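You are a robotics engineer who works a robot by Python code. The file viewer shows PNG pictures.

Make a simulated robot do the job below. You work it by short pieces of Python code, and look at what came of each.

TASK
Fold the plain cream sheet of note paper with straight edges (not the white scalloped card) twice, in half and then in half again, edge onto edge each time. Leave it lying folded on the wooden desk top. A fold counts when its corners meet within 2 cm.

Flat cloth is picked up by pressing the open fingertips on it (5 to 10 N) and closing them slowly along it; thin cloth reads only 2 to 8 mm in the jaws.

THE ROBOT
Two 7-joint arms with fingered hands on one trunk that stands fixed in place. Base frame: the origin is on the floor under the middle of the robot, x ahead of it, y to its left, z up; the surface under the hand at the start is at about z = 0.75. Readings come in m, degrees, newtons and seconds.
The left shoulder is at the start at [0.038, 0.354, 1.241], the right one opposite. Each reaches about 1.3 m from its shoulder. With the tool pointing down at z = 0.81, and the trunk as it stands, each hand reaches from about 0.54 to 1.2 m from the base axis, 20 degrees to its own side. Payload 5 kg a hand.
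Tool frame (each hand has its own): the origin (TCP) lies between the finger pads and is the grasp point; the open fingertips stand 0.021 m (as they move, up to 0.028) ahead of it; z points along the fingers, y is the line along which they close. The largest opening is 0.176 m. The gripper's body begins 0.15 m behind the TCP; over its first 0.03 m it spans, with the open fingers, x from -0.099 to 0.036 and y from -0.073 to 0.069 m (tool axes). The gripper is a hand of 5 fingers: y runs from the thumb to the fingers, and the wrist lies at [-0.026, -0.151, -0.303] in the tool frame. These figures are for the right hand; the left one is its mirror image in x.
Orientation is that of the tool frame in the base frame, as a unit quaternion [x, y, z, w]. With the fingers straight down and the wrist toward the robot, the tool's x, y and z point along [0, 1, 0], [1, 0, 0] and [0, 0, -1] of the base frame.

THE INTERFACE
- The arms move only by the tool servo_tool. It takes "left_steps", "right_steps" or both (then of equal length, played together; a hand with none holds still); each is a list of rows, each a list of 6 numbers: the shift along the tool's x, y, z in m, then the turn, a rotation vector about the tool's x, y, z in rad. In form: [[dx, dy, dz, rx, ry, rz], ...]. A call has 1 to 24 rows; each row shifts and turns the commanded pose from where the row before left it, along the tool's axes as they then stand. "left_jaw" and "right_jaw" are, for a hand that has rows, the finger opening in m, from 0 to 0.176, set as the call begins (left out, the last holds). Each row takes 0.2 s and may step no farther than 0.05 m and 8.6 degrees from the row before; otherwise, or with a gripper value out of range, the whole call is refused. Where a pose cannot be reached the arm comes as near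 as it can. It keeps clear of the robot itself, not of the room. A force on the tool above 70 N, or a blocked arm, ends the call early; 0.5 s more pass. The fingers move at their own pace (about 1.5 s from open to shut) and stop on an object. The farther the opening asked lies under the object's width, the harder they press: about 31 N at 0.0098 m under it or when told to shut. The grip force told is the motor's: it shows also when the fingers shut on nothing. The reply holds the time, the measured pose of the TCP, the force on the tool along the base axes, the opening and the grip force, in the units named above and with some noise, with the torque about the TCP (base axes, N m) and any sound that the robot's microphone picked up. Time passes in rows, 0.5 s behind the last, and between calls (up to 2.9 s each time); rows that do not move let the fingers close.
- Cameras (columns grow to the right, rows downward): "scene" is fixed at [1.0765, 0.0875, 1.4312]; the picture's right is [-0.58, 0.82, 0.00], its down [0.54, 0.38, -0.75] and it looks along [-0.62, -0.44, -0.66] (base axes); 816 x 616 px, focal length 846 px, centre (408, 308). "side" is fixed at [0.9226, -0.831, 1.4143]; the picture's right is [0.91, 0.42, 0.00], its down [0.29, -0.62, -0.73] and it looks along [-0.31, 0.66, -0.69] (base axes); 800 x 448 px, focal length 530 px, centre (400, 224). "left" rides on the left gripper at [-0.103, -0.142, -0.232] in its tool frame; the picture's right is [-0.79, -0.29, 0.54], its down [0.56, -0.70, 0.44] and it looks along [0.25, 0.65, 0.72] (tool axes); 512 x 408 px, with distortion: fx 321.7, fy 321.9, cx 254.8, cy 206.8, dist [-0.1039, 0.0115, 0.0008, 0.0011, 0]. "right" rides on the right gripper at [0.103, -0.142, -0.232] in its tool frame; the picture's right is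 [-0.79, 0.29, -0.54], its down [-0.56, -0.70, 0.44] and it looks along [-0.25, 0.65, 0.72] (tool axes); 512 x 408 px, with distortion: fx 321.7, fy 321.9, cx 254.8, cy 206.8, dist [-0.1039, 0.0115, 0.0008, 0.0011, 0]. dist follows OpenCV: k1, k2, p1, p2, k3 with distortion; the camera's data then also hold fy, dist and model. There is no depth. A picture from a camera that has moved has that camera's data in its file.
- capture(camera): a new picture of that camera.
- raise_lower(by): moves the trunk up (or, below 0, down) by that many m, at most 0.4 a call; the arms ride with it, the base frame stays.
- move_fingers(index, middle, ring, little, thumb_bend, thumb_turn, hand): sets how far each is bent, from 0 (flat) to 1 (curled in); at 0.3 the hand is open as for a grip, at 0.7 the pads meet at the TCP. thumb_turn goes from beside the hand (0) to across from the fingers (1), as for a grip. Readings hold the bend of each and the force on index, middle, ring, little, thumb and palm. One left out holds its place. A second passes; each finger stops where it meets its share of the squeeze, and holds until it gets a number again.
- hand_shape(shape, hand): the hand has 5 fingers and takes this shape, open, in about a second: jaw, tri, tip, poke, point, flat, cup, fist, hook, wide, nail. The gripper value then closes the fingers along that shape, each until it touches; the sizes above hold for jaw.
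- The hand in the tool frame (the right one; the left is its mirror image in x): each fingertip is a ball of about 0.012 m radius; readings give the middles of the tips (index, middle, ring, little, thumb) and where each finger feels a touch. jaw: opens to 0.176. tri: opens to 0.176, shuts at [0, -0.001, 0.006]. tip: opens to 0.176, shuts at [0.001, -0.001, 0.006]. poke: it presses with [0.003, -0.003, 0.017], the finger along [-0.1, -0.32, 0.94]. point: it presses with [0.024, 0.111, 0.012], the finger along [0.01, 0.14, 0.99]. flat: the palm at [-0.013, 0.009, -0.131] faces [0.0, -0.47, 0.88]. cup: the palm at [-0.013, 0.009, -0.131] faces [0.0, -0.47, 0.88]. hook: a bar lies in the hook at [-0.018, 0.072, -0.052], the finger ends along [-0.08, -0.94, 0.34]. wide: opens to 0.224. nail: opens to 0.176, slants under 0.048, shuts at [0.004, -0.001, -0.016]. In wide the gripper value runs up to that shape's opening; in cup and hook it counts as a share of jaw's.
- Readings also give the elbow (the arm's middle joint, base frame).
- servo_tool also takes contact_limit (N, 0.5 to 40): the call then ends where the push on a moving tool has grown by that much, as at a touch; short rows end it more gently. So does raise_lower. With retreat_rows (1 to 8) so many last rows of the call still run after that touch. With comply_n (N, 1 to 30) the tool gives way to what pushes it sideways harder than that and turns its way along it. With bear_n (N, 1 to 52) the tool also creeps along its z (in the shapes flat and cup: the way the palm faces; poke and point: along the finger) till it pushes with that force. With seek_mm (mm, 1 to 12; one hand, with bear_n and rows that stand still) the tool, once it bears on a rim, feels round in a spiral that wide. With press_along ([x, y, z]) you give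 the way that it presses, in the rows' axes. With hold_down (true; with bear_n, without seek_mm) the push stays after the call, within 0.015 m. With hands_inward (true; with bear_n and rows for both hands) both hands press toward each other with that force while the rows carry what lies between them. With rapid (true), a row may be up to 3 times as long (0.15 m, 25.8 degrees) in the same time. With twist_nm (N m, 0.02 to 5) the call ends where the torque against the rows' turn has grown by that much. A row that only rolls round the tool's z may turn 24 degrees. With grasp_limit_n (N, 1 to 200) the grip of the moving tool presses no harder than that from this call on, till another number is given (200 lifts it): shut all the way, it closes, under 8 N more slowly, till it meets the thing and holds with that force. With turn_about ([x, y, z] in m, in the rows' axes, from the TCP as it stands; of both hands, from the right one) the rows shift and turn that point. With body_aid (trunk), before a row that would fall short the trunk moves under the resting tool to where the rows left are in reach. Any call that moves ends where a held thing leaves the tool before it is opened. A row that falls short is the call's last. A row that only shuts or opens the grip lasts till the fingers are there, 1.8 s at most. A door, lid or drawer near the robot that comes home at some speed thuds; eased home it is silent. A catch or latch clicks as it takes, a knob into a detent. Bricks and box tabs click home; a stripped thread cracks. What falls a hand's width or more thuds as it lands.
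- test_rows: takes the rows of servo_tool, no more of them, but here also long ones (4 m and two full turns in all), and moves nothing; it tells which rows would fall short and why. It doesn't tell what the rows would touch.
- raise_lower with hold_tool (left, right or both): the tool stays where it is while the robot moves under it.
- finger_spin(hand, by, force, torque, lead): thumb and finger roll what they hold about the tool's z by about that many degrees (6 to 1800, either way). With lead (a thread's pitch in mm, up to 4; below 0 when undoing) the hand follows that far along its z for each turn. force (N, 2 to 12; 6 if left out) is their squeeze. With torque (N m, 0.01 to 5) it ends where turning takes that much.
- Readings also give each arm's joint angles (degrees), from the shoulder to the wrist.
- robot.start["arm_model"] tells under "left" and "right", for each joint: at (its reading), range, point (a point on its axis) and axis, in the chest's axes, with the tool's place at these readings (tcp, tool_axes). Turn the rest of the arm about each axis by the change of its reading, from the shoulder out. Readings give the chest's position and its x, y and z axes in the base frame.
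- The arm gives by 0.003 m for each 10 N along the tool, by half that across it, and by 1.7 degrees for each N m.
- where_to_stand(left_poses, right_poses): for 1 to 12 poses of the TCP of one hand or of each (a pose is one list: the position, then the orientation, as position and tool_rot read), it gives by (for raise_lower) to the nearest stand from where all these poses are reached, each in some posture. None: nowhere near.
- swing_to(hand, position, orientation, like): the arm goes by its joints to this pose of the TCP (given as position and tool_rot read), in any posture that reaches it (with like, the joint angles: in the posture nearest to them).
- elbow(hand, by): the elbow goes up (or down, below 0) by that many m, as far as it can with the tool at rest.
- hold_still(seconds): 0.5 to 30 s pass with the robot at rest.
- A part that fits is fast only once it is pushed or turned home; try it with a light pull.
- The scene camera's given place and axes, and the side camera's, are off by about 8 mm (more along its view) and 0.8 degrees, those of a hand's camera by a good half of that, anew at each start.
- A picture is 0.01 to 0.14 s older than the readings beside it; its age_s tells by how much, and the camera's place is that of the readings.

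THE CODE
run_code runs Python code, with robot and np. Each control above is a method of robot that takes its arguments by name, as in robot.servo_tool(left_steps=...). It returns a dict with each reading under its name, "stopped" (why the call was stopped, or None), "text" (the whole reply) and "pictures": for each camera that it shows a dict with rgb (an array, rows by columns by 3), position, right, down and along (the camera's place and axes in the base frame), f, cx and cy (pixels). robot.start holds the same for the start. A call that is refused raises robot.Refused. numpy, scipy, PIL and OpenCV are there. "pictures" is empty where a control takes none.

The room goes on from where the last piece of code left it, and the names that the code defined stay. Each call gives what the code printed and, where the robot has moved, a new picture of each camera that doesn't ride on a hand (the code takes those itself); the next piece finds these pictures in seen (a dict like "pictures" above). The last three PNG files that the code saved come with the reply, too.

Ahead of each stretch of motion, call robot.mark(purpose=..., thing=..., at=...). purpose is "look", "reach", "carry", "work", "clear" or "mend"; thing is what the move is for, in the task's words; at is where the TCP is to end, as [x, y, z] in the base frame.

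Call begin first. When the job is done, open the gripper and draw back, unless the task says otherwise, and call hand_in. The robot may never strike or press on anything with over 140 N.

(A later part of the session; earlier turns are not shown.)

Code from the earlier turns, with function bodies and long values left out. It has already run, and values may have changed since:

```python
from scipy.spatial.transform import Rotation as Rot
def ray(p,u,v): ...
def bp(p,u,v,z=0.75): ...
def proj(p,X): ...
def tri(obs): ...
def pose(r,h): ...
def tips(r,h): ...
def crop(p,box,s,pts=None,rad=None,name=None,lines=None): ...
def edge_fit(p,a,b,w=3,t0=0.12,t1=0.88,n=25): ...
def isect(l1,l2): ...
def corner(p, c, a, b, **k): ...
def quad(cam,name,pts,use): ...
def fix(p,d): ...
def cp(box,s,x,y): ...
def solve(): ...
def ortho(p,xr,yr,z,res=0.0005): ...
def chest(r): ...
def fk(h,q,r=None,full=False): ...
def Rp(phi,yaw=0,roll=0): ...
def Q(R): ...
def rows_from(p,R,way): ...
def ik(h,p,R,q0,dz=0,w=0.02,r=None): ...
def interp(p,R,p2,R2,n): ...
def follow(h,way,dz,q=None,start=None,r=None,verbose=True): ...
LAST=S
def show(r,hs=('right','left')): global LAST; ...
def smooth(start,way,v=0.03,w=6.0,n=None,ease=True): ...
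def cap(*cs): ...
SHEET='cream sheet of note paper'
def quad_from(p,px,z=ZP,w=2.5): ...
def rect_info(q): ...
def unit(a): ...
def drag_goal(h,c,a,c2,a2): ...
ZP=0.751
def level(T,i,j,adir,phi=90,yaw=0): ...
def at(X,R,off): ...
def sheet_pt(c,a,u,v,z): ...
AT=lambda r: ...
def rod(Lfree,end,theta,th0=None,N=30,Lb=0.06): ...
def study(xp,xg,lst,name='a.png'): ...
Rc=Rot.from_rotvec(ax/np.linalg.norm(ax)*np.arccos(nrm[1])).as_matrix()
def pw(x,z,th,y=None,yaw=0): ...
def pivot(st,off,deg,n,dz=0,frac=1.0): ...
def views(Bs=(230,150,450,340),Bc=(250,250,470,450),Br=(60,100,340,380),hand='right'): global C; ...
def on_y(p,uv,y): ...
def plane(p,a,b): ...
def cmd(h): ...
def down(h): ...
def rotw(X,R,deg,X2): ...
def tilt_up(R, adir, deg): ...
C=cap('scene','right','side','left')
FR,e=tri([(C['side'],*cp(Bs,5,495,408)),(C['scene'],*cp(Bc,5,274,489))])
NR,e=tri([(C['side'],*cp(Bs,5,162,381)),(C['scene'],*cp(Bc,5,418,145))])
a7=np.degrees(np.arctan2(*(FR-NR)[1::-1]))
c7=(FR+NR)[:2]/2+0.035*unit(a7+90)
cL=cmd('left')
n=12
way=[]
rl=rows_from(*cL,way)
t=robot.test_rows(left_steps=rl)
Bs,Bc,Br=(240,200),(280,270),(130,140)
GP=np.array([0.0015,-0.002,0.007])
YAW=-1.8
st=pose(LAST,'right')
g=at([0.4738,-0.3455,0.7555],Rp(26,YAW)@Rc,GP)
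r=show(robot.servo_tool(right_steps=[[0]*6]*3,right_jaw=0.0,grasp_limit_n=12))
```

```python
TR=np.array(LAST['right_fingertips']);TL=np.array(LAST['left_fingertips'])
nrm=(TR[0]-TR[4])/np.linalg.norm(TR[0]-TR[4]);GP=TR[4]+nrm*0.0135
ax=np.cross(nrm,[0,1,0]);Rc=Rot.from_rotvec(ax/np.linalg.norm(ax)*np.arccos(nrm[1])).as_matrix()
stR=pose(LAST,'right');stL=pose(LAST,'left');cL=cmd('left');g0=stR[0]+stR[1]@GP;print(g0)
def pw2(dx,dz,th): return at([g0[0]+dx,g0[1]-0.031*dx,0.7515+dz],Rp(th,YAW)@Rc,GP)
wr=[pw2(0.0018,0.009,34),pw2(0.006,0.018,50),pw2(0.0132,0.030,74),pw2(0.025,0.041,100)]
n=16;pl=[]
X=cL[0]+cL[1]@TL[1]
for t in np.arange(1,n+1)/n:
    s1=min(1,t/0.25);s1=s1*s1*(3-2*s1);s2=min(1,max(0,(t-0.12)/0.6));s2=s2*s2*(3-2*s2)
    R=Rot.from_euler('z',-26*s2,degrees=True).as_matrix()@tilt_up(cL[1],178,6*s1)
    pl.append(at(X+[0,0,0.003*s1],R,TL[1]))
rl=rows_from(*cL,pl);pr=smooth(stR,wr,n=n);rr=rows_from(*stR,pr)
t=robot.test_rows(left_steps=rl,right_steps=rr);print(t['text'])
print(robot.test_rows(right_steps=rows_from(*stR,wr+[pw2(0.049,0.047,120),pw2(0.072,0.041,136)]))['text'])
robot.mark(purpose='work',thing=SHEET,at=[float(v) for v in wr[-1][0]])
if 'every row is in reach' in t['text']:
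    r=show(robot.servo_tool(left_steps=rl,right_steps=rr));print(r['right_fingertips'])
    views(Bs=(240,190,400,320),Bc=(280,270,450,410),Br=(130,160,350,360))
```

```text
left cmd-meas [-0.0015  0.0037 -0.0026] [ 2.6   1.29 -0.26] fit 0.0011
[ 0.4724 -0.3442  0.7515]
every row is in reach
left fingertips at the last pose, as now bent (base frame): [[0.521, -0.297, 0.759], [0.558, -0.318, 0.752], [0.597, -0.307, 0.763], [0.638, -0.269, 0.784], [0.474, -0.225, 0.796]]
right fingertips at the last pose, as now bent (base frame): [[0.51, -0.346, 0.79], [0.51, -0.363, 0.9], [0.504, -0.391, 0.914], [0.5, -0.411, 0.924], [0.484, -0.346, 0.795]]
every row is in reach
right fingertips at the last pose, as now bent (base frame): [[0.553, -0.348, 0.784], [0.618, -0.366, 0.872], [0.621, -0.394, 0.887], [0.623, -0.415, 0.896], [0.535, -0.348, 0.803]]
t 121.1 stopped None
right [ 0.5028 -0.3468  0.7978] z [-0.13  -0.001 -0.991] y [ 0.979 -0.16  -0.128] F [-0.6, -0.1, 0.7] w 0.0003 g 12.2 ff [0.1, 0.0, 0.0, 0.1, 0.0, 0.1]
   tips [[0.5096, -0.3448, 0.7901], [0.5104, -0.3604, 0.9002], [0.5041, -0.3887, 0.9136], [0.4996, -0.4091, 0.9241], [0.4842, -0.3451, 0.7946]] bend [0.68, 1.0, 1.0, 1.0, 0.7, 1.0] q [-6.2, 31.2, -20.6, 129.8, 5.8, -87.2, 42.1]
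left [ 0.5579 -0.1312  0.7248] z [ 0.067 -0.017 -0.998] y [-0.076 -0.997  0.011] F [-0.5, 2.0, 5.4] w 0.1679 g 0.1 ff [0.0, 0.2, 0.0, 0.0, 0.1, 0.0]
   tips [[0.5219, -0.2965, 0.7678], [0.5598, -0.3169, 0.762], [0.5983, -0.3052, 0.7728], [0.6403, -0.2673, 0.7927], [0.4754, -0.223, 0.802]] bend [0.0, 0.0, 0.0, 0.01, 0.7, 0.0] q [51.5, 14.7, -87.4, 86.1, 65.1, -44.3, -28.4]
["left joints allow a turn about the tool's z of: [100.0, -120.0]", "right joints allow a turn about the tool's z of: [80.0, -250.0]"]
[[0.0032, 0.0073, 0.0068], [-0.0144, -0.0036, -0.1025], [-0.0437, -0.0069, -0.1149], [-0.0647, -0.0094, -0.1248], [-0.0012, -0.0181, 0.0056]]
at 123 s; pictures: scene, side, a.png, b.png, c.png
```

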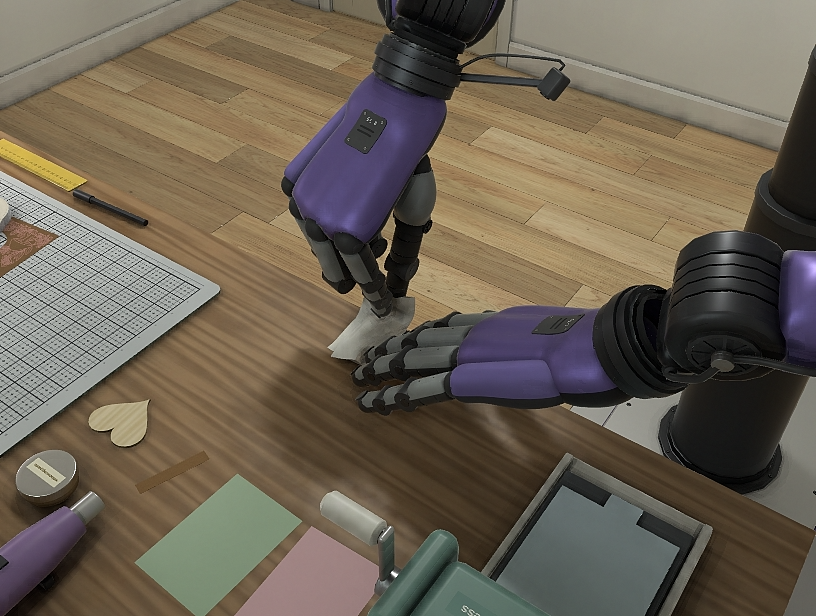

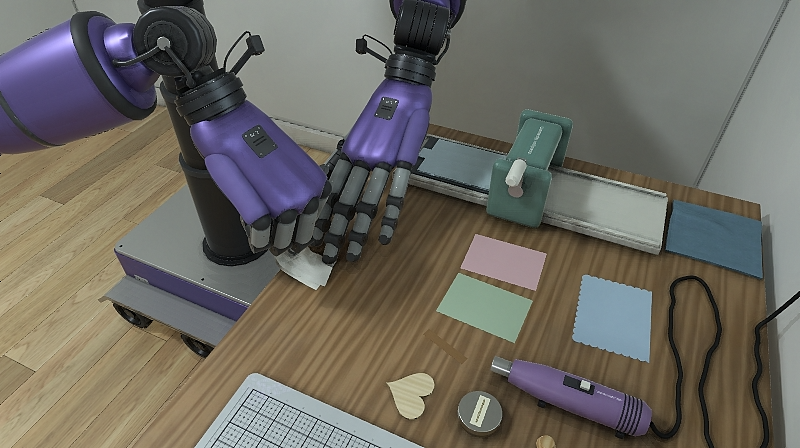

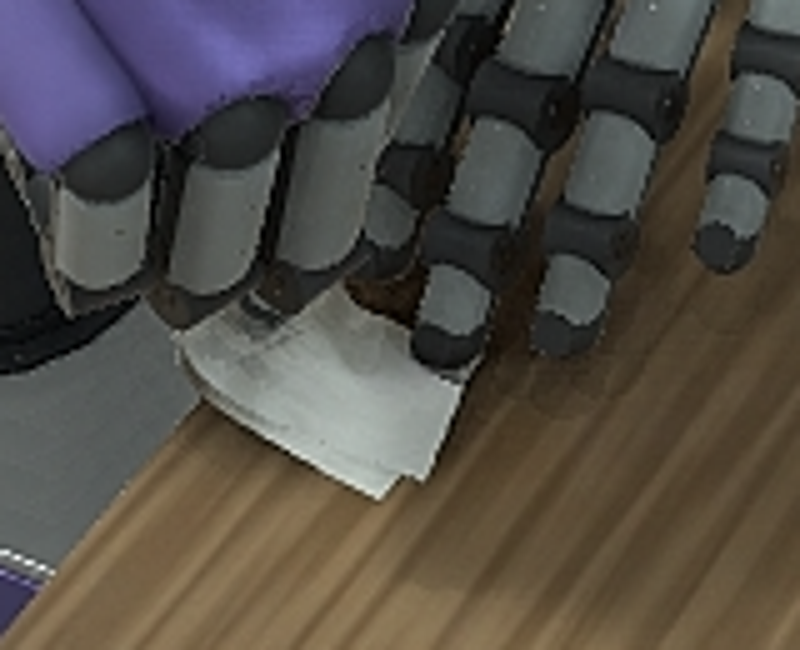

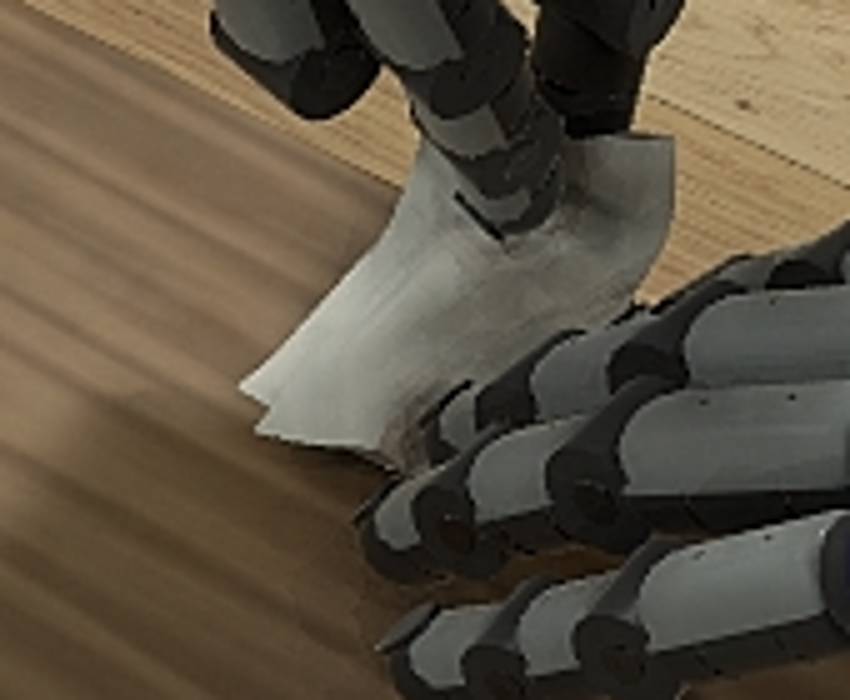

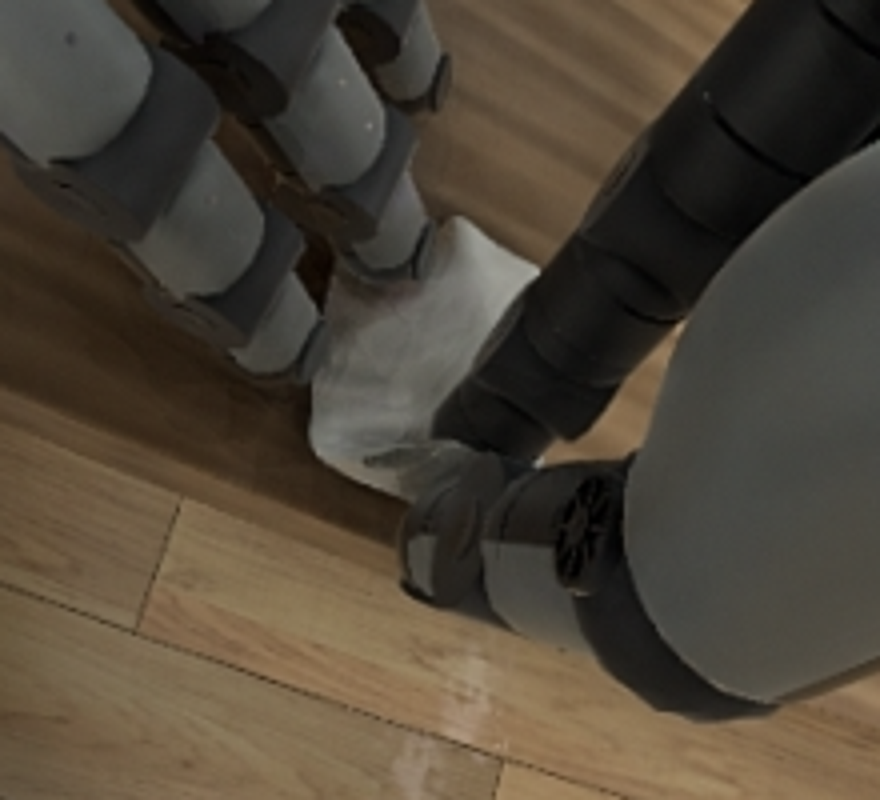

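```python
Bs,Bc,Br=(240,190),(280,270),(130,160)
print('c1',tri([(C['side'],*cp(Bs,5,382,500)),(C['scene'],*cp(Bc,5,237,388))]))
print('c2',tri([(C['side'],*cp(Bs,5,425,484)),(C['scene'],*cp(Bc,5,253,433)),(C['right'],*cp(Br,4,542,270))]))
print('hump',tri([(C['side'],*cp(Bs,5,465,387)),(C['scene'],*cp(Bc,5,378,452)),(C['right'],*cp(Br,4,458,215))]))
print('flapL',tri([(C['scene'],*cp(Bc,5,674,136)),(C['right'],*cp(Br,4,363,462))]))
print('FL',bp(C['side'],*cp(Bs,5,482,360),ZP))
crop(C['side'],(268,235,348,298),14,None,None,'a.png');crop(C['scene'],(320,288,425,375),11,None,None,'b.png');crop(C['right'],(195,200,285,300),11,None,None,'c.png');
```

```text
c1 (array([ 0.569 , -0.3818,  0.7511]), [np.float64(7.06957623876957e-05), np.float64(7.069576238759144e-05)])
c2 (array([ 0.5783, -0.3703,  0.7513]), [np.float64(0.000156097580579802), np.float64(0.0008175837334424072), np.float64(0.0007570576431812838)])
hump (array([ 0.5749, -0.3366,  0.7624]), [np.float64(0.00014746979806212185), np.float64(0.001124804094917075), np.float64(0.0010720136105683334)])
flapL (array([ 0.4899, -0.3148,  0.8066]), [np.float64(0.0001460935339430171), np.float64(0.00014609353394300206)])
FL [ 0.5681 -0.3152  0.751 ]
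at 123 s; pictures: a.png, b.png, c.png
```

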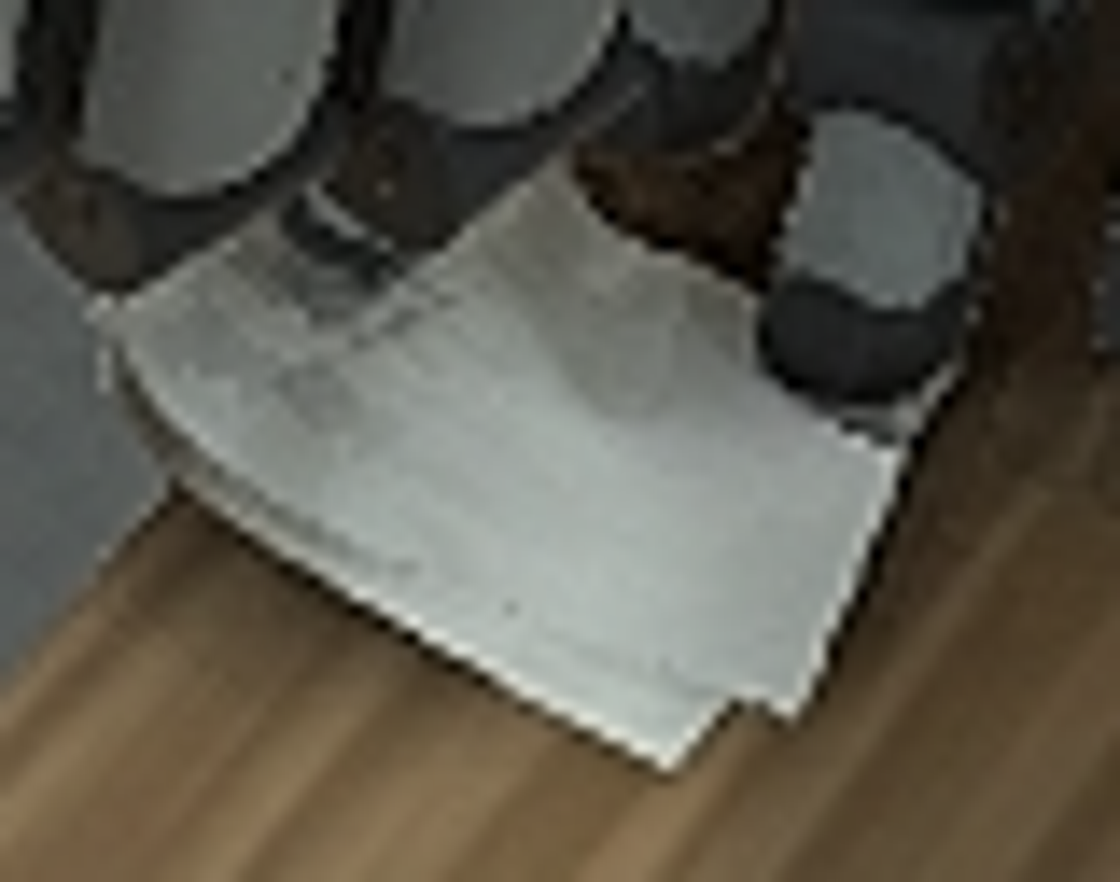

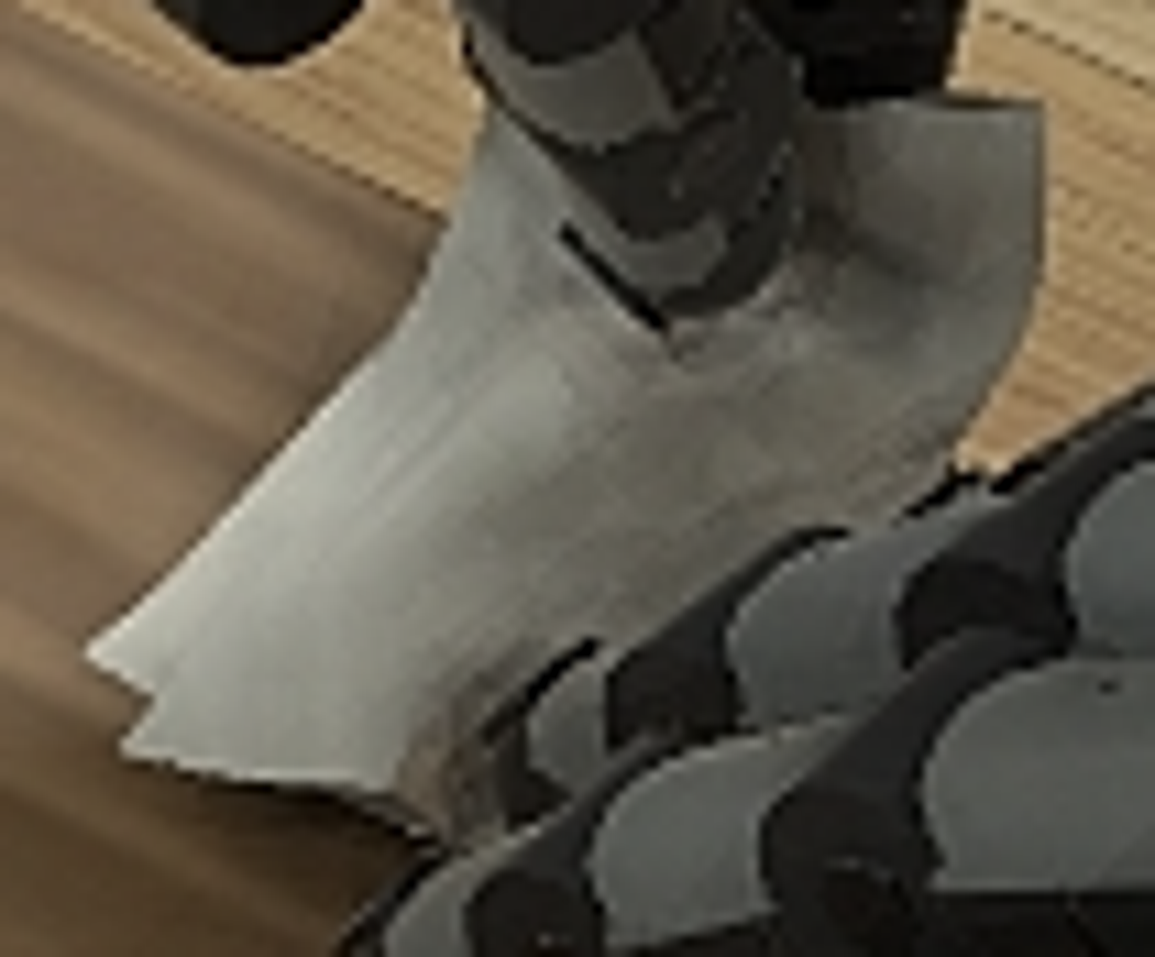

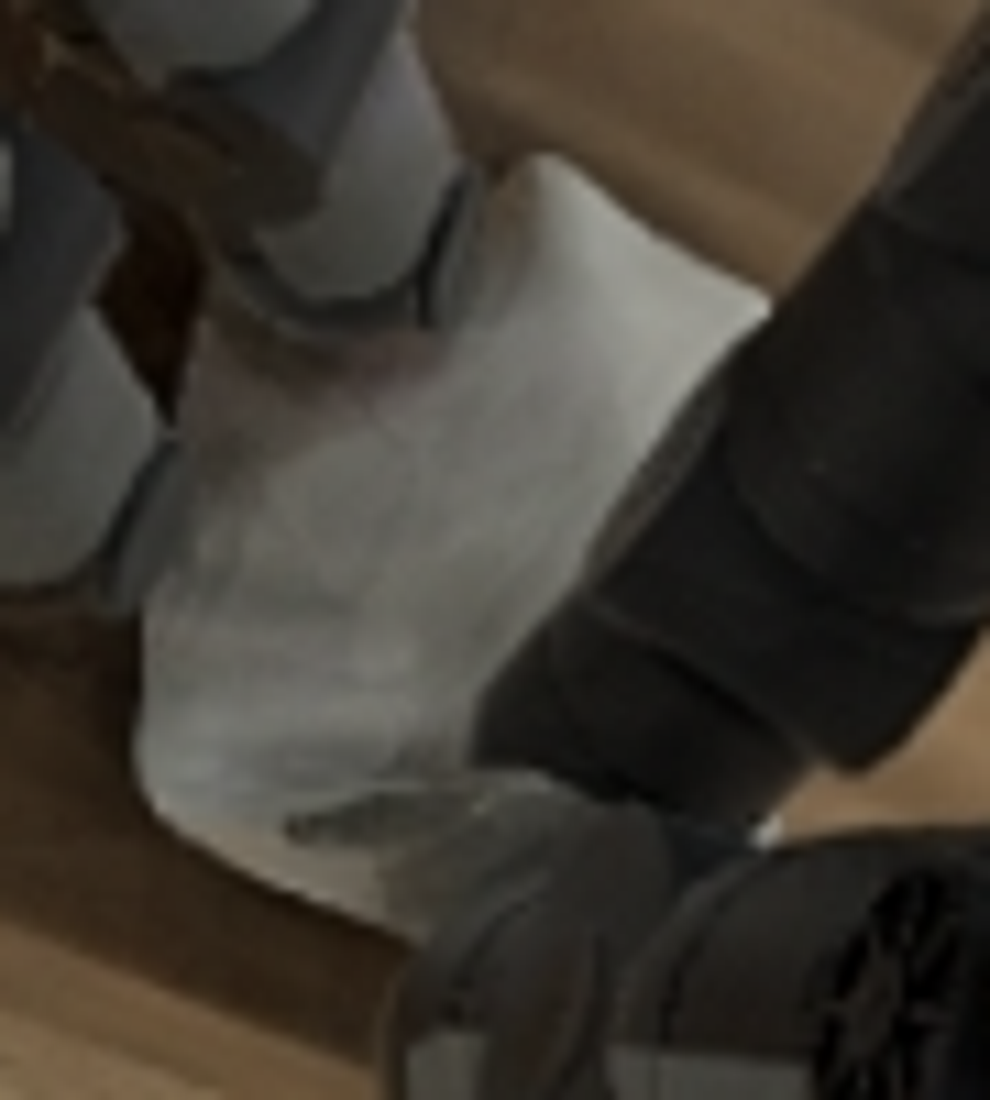

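```python
TR=np.array(LAST['right_fingertips']);GP=TR[4]+(TR[0]-TR[4])*0.52;stR=pose(LAST,'right')
def pw3(x,y,z,th,yaw): return at([x,y,z],Rp(th,yaw)@Rc,GP)
wr=[pw3(0.508,-0.3455,0.797,118,-6),pw3(0.526,-0.346,0.797,136,-9)]
rr=rows_from(*stR,smooth(stR,wr,v=0.007,w=4.5));print(len(rr))
t=robot.test_rows(right_steps=rr);print(t['text'])
robot.mark(purpose='work',thing=SHEET,at=[float(v) for v in wr[-1][0]])
if 'every row is in reach' in t['text']:
    r=show(robot.servo_tool(right_steps=rr));print(r['right_fingertips'])
    C=cap('scene','right','side','left')
    crop(C['side'],(268,235,348,298),13,None,None,'a.png');crop(C['scene'],(315,288,425,375),10,None,None,'b.png');crop(C['right'],(180,190,340,340),7,None,None,'c.png');
```

```text
10
every row is in reach
right fingertips at the last pose, as now bent (base frame): [[0.535, -0.348, 0.789], [0.597, -0.375, 0.877], [0.596, -0.403, 0.891], [0.596, -0.424, 0.901], [0.517, -0.346, 0.807]]
t 129.8 stopped None
right [ 0.5335 -0.3498  0.8   ] z [-0.68   0.105 -0.725] y [ 0.691 -0.239 -0.683] F [-1.0, -0.1, 0.1] w 0.0003 g 11.8 ff [0.1, 0.1, 0.0, 0.0, 0.0, 0.0]
   tips [[0.5347, -0.3477, 0.7898], [0.5972, -0.3736, 0.8781], [0.5962, -0.4024, 0.892], [0.5961, -0.4232, 0.9027], [0.5169, -0.346, 0.8084]] bend [0.68, 1.0, 1.0, 1.0, 0.7, 1.0] q [19.1, 24.3, -21.7, 101.0, 30.0, -115.8, 39.8]
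left [ 0.5578 -0.1315  0.7249] z [ 0.066 -0.013 -0.998] y [-0.078 -0.997  0.007] F [1.2, -0.1, 4.1] w 0.1679 g 0.1 ff [0.0, 0.2, 0.0, 0.0, 0.1, 0.0]
   tips [[0.5216, -0.2969, 0.7673], [0.5601, -0.3181, 0.7619], [0.598, -0.3057, 0.7721], [0.6401, -0.2681, 0.7921], [0.4752, -0.2235, 0.8019]] bend [0.0, 0.0, 0.0, 0.01, 0.7, 0.0] q [51.5, 14.6, -87.4, 86.0, 65.2, -44.4, -28.4]
["right joints allow a turn about the tool's z of: [120.0, -130.0]"]
[[0.0032, 0.0073, 0.0068], [-0.0144, -0.0036, -0.1025], [-0.0437, -0.0069, -0.1149], [-0.0647, -0.0094, -0.1248], [-0.0012, -0.0181, 0.0056]]
at 132 s; pictures: scene, side, a.png, b.png, c.png
```

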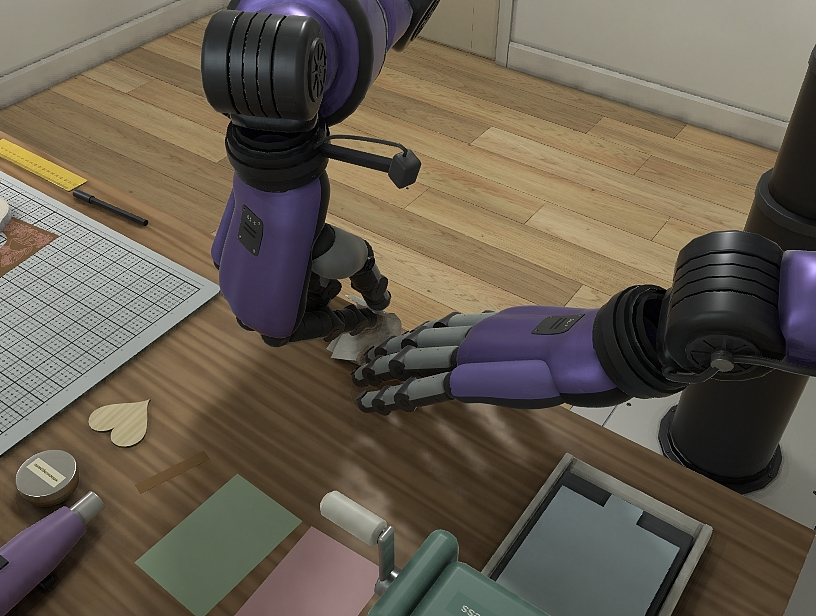

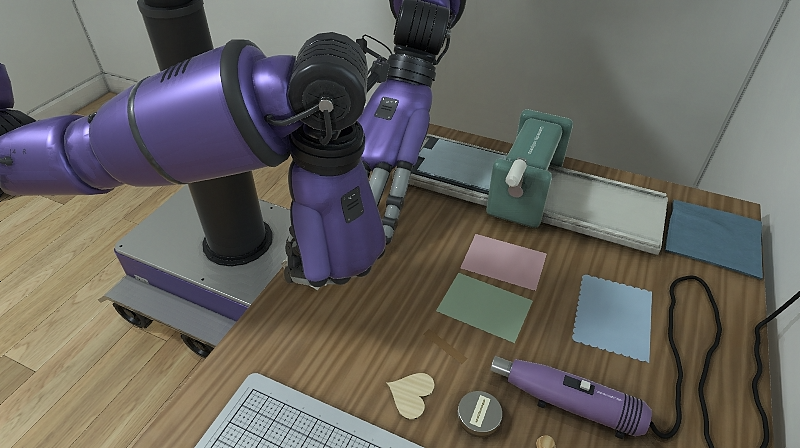

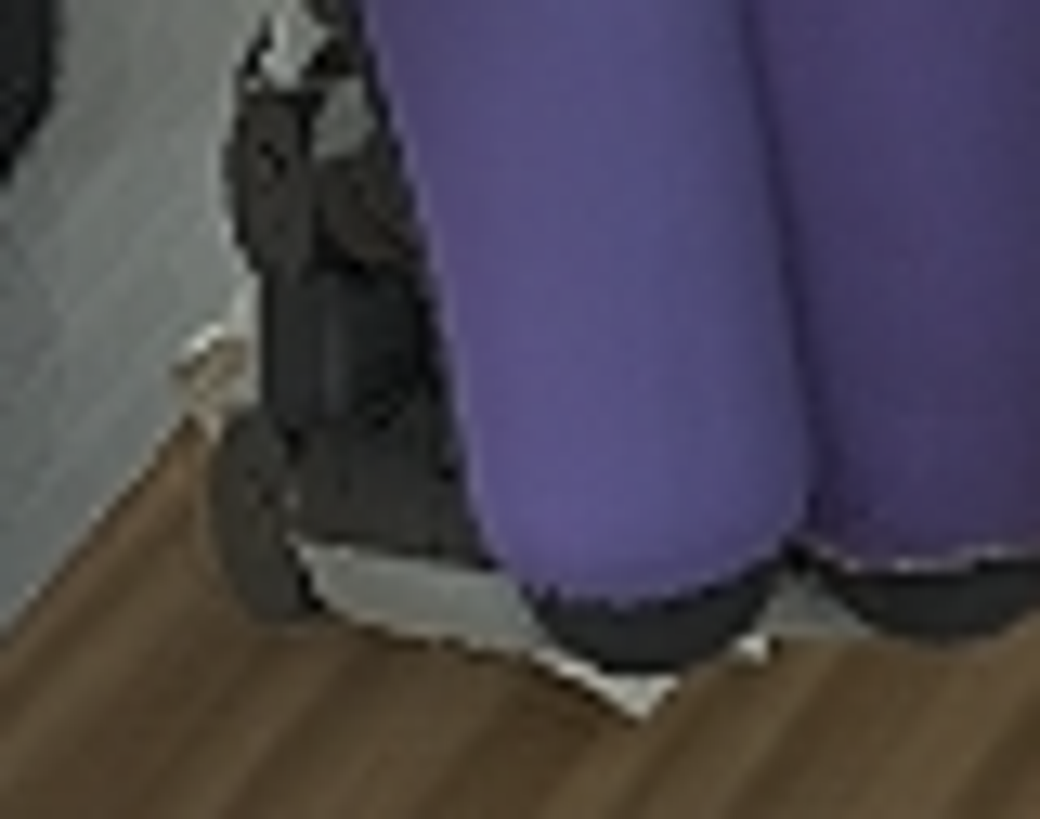

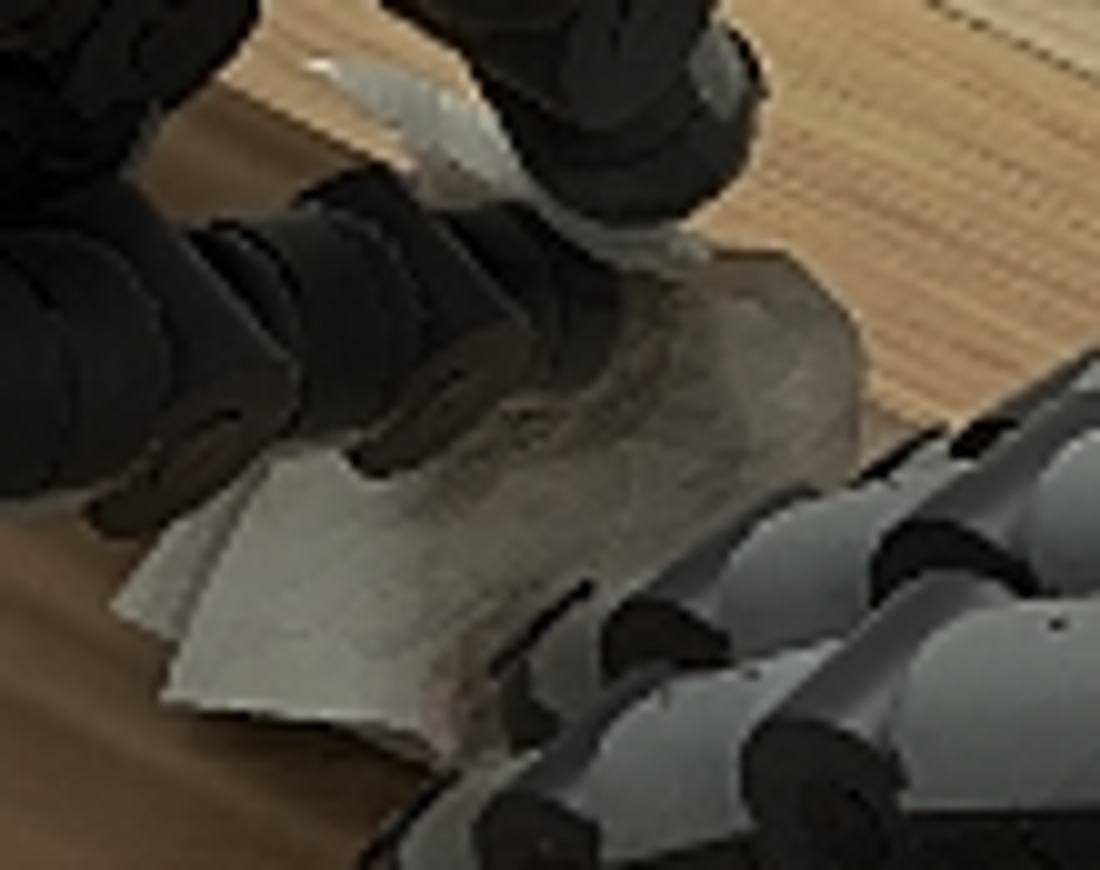

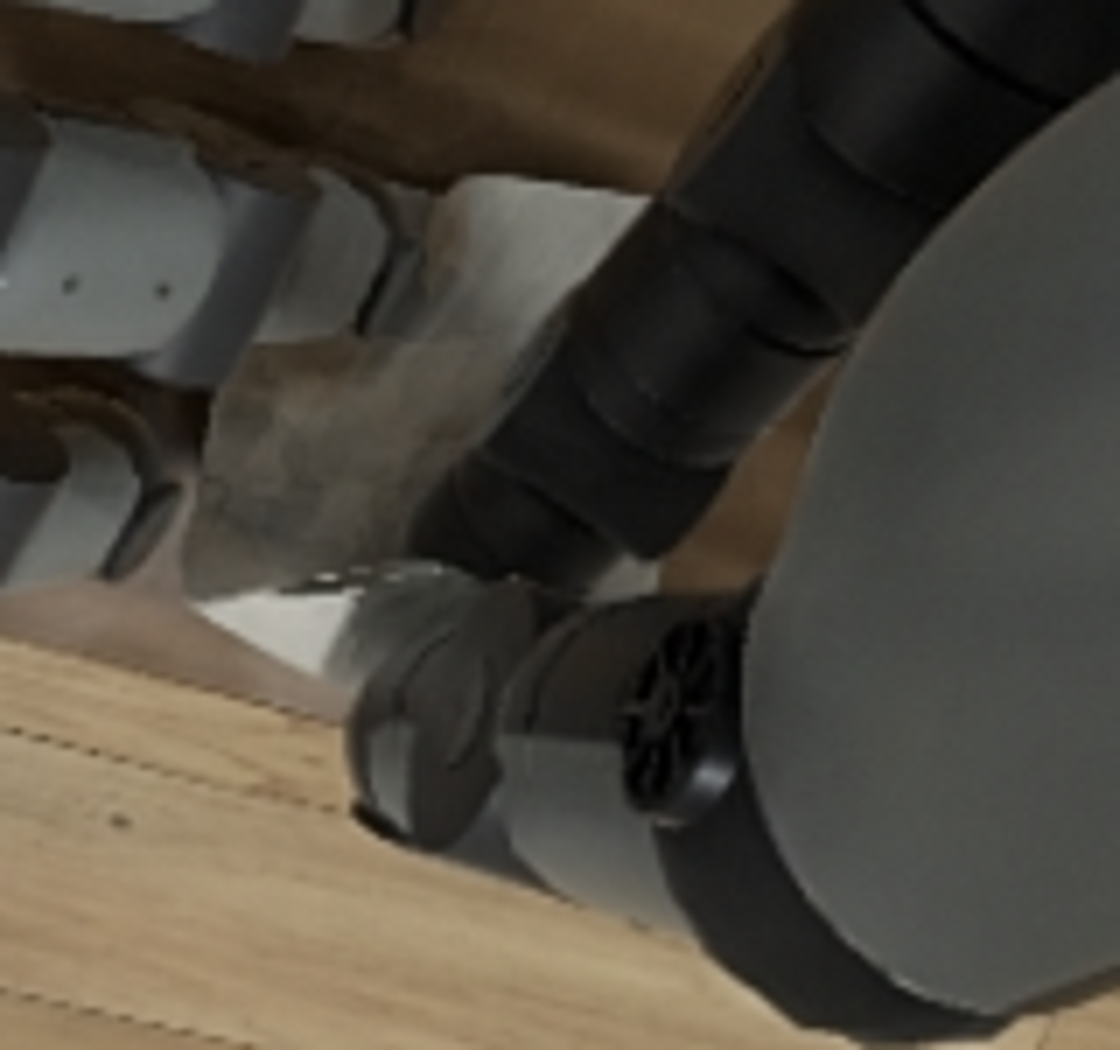

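```python
Bs,Bc,Br=(268,235),(315,288),(180,190)
print('c1',tri([(C['side'],*cp(Bs,13,643,718)),(C['scene'],*cp(Bc,10,108,605))]))
print('c2',tri([(C['side'],*cp(Bs,13,765,660)),(C['scene'],*cp(Bc,10,162,700))]))
print('hump',tri([(C['scene'],*cp(Bc,10,400,735)),(C['right'],*cp(Br,7,465,177))]))
for a,b in [((715,255),(260,592)),((785,255),(200,603)),((850,330),(185,580))]: print('L',tri([(C['scene'],*cp(Bc,10,*a)),(C['right'],*cp(Br,7,*b))]))
print('left profile',np.array([on_y(C['scene'],cp(Bc,10,*a),-0.313) for a in [(715,255),(785,253),(850,325),(863,380),(858,450)]]))
print('flapR',[on_y(C['scene'],cp(Bc,10,305,65),y) for y in (-0.375,-0.38)])
print('noseR',on_y(C['side'],cp(Bs,13,175,370),-0.38))
crop(C['left'],(100,30,300,190),6,None,None,'a.png');
```

```text
c1 (array([ 0.5714, -0.382 ,  0.7516]), [np.float64(0.00016246250843269177), np.float64(0.00016246250843275048)])
c2 (array([ 0.5799, -0.3673,  0.7513]), [np.float64(0.00014440535552821734), np.float64(0.00014440535552816405)])
hump (array([ 0.5762, -0.3346,  0.7619]), [np.float64(0.0005563872227468299), np.float64(0.0005563872227470785)])
L (array([ 0.5334, -0.3172,  0.812 ]), [np.float64(0.004196439589277203), np.float64(0.0041964395892774035)])
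L (array([ 0.531 , -0.31  ,  0.8143]), [np.float64(0.003689598092515177), np.float64(0.0036895980925151454)])
L (array([ 0.526 , -0.3088,  0.8   ]), [np.float64(0.0005191164580641253), np.float64(0.0005191164580639693)])
left profile [[ 0.5459 -0.313   0.8237]
 [ 0.5332 -0.313   0.8146]
 [ 0.521  -0.313   0.7948]
 [ 0.5185 -0.313   0.7844]
 [ 0.5195 -0.313   0.7743]]
flapR [array([ 0.5395, -0.375 ,  0.815 ]), array([ 0.5337, -0.38  ,  0.8083])]
noseR [ 0.5072 -0.38    0.7842]
at 132 s; pictures: a.png
```

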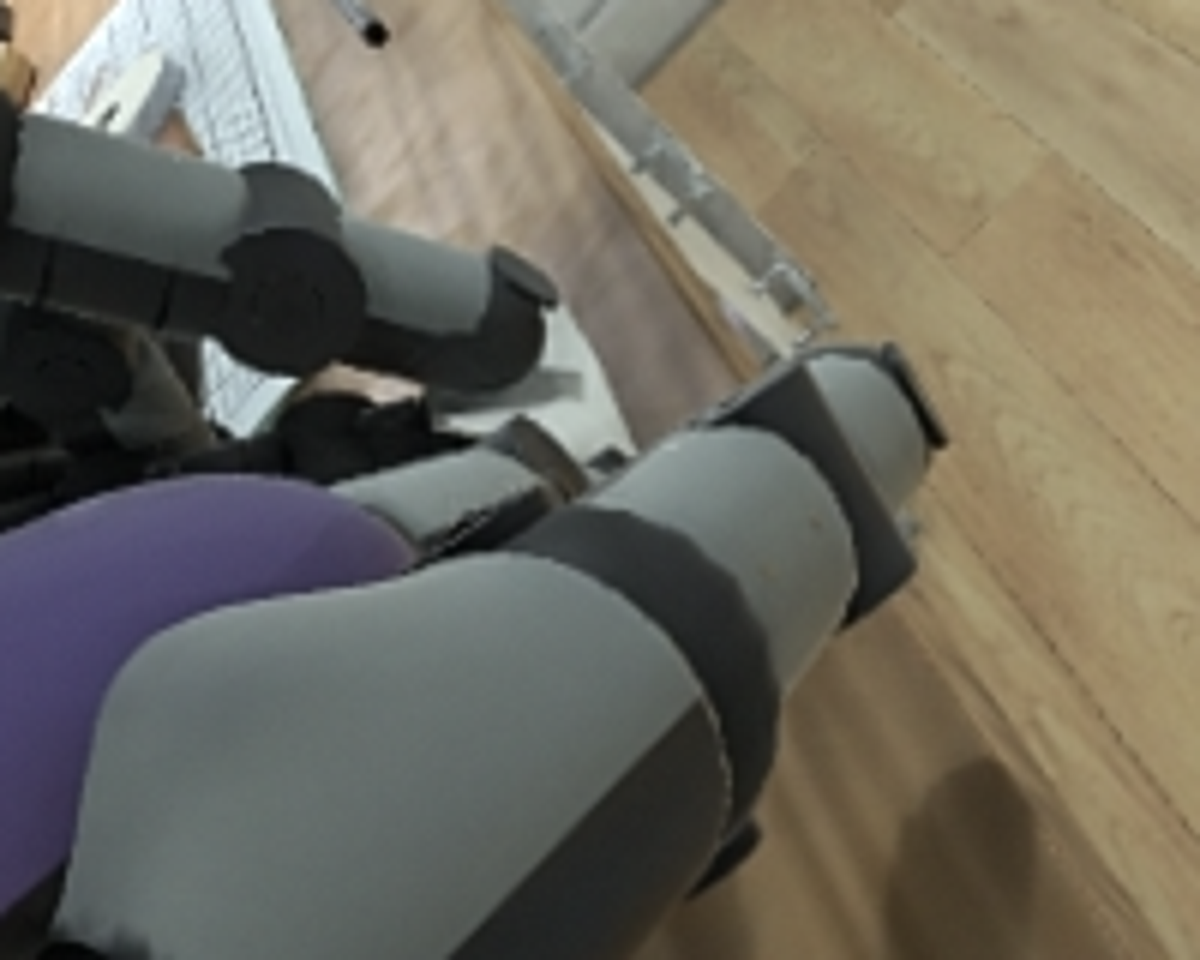

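```python
stR=pose(LAST,'right');TH=np.array([-0.0005,-0.0205,0.0055])
def Ry(d): return Rot.from_euler('y',d,degrees=True).as_matrix()
w1=[at([0.528,-0.3465,0.803],Ry(-2)@stR[1],np.array(LAST['right_fingertips'][4]))]
robot.mark(purpose='work',thing=SHEET,at=[0.555,-0.352,0.795])
r=show(robot.servo_tool(right_steps=rows_from(*stR,smooth(stR,w1,n=3))),['right'])
stR=pose(r,'right')
w2=[at([0.535,-0.347,0.796],Ry(-16)@stR[1],TH)]
r=show(robot.servo_tool(right_steps=rows_from(*stR,smooth(stR,w2,n=5)),right_jaw=0.014),['right']);print(r['right_fingertips'])
C=cap('scene','right','side','left')
crop(C['side'],(268,235,348,298),13,None,None,'a.png');crop(C['scene'],(315,288,425,375),10,None,None,'b.png');crop(C['right'],(180,190,340,340),7,None,None,'c.png');
```

```text
t 134.0 stopped None
right [ 0.5456 -0.351   0.7939] z [-0.656  0.102 -0.748] y [ 0.715 -0.234 -0.659] F [-1.6, -0.6, 0.1] w 0.0003 g 12.0 ff [0.0, 0.1, 0.1, 0.1, 0.0, 0.0]
   tips [[0.5471, -0.3489, 0.7837], [0.6068, -0.3745, 0.8741], [0.6054, -0.4033, 0.8879], [0.605, -0.4241, 0.8987], [0.5287, -0.3474, 0.8017]] bend [0.68, 1.0, 1.0, 1.0, 0.7, 1.0] q [20.9, 27.8, -26.0, 100.8, 33.8, -111.6, 43.2]
["right joints allow a turn about the tool's z of: [120.0, -130.0]"]
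t 135.8 stopped None
right [ 0.5554 -0.3509  0.7921] z [-0.419  0.104 -0.902] y [ 0.871 -0.234 -0.432] F [-0.3, -0.1, 0.0] w 0.0157 g 0.0 ff [0.0, 0.1, 0.0, 0.1, 0.0, 0.0]
   tips [[0.5709, -0.3538, 0.7763], [0.5802, -0.3732, 0.8681], [0.5757, -0.4004, 0.8852], [0.5718, -0.4206, 0.8961], [0.535, -0.3456, 0.7974]] bend [0.66, 0.93, 0.95, 0.96, 0.66, 1.0] q [12.3, 31.8, -24.4, 113.2, 26.2, -99.6, 46.5]
["right joints allow a turn about the tool's z of: [30.0, -210.0]"]
[[0.0013, 0.021, 0.0075], [-0.0158, -0.006, -0.0813], [-0.0434, -0.0109, -0.0976], [-0.064, -0.0143, -0.1079], [-0.0001, -0.0213, 0.0043]]
at 136 s; pictures: scene, side, a.png, b.png, c.png
```

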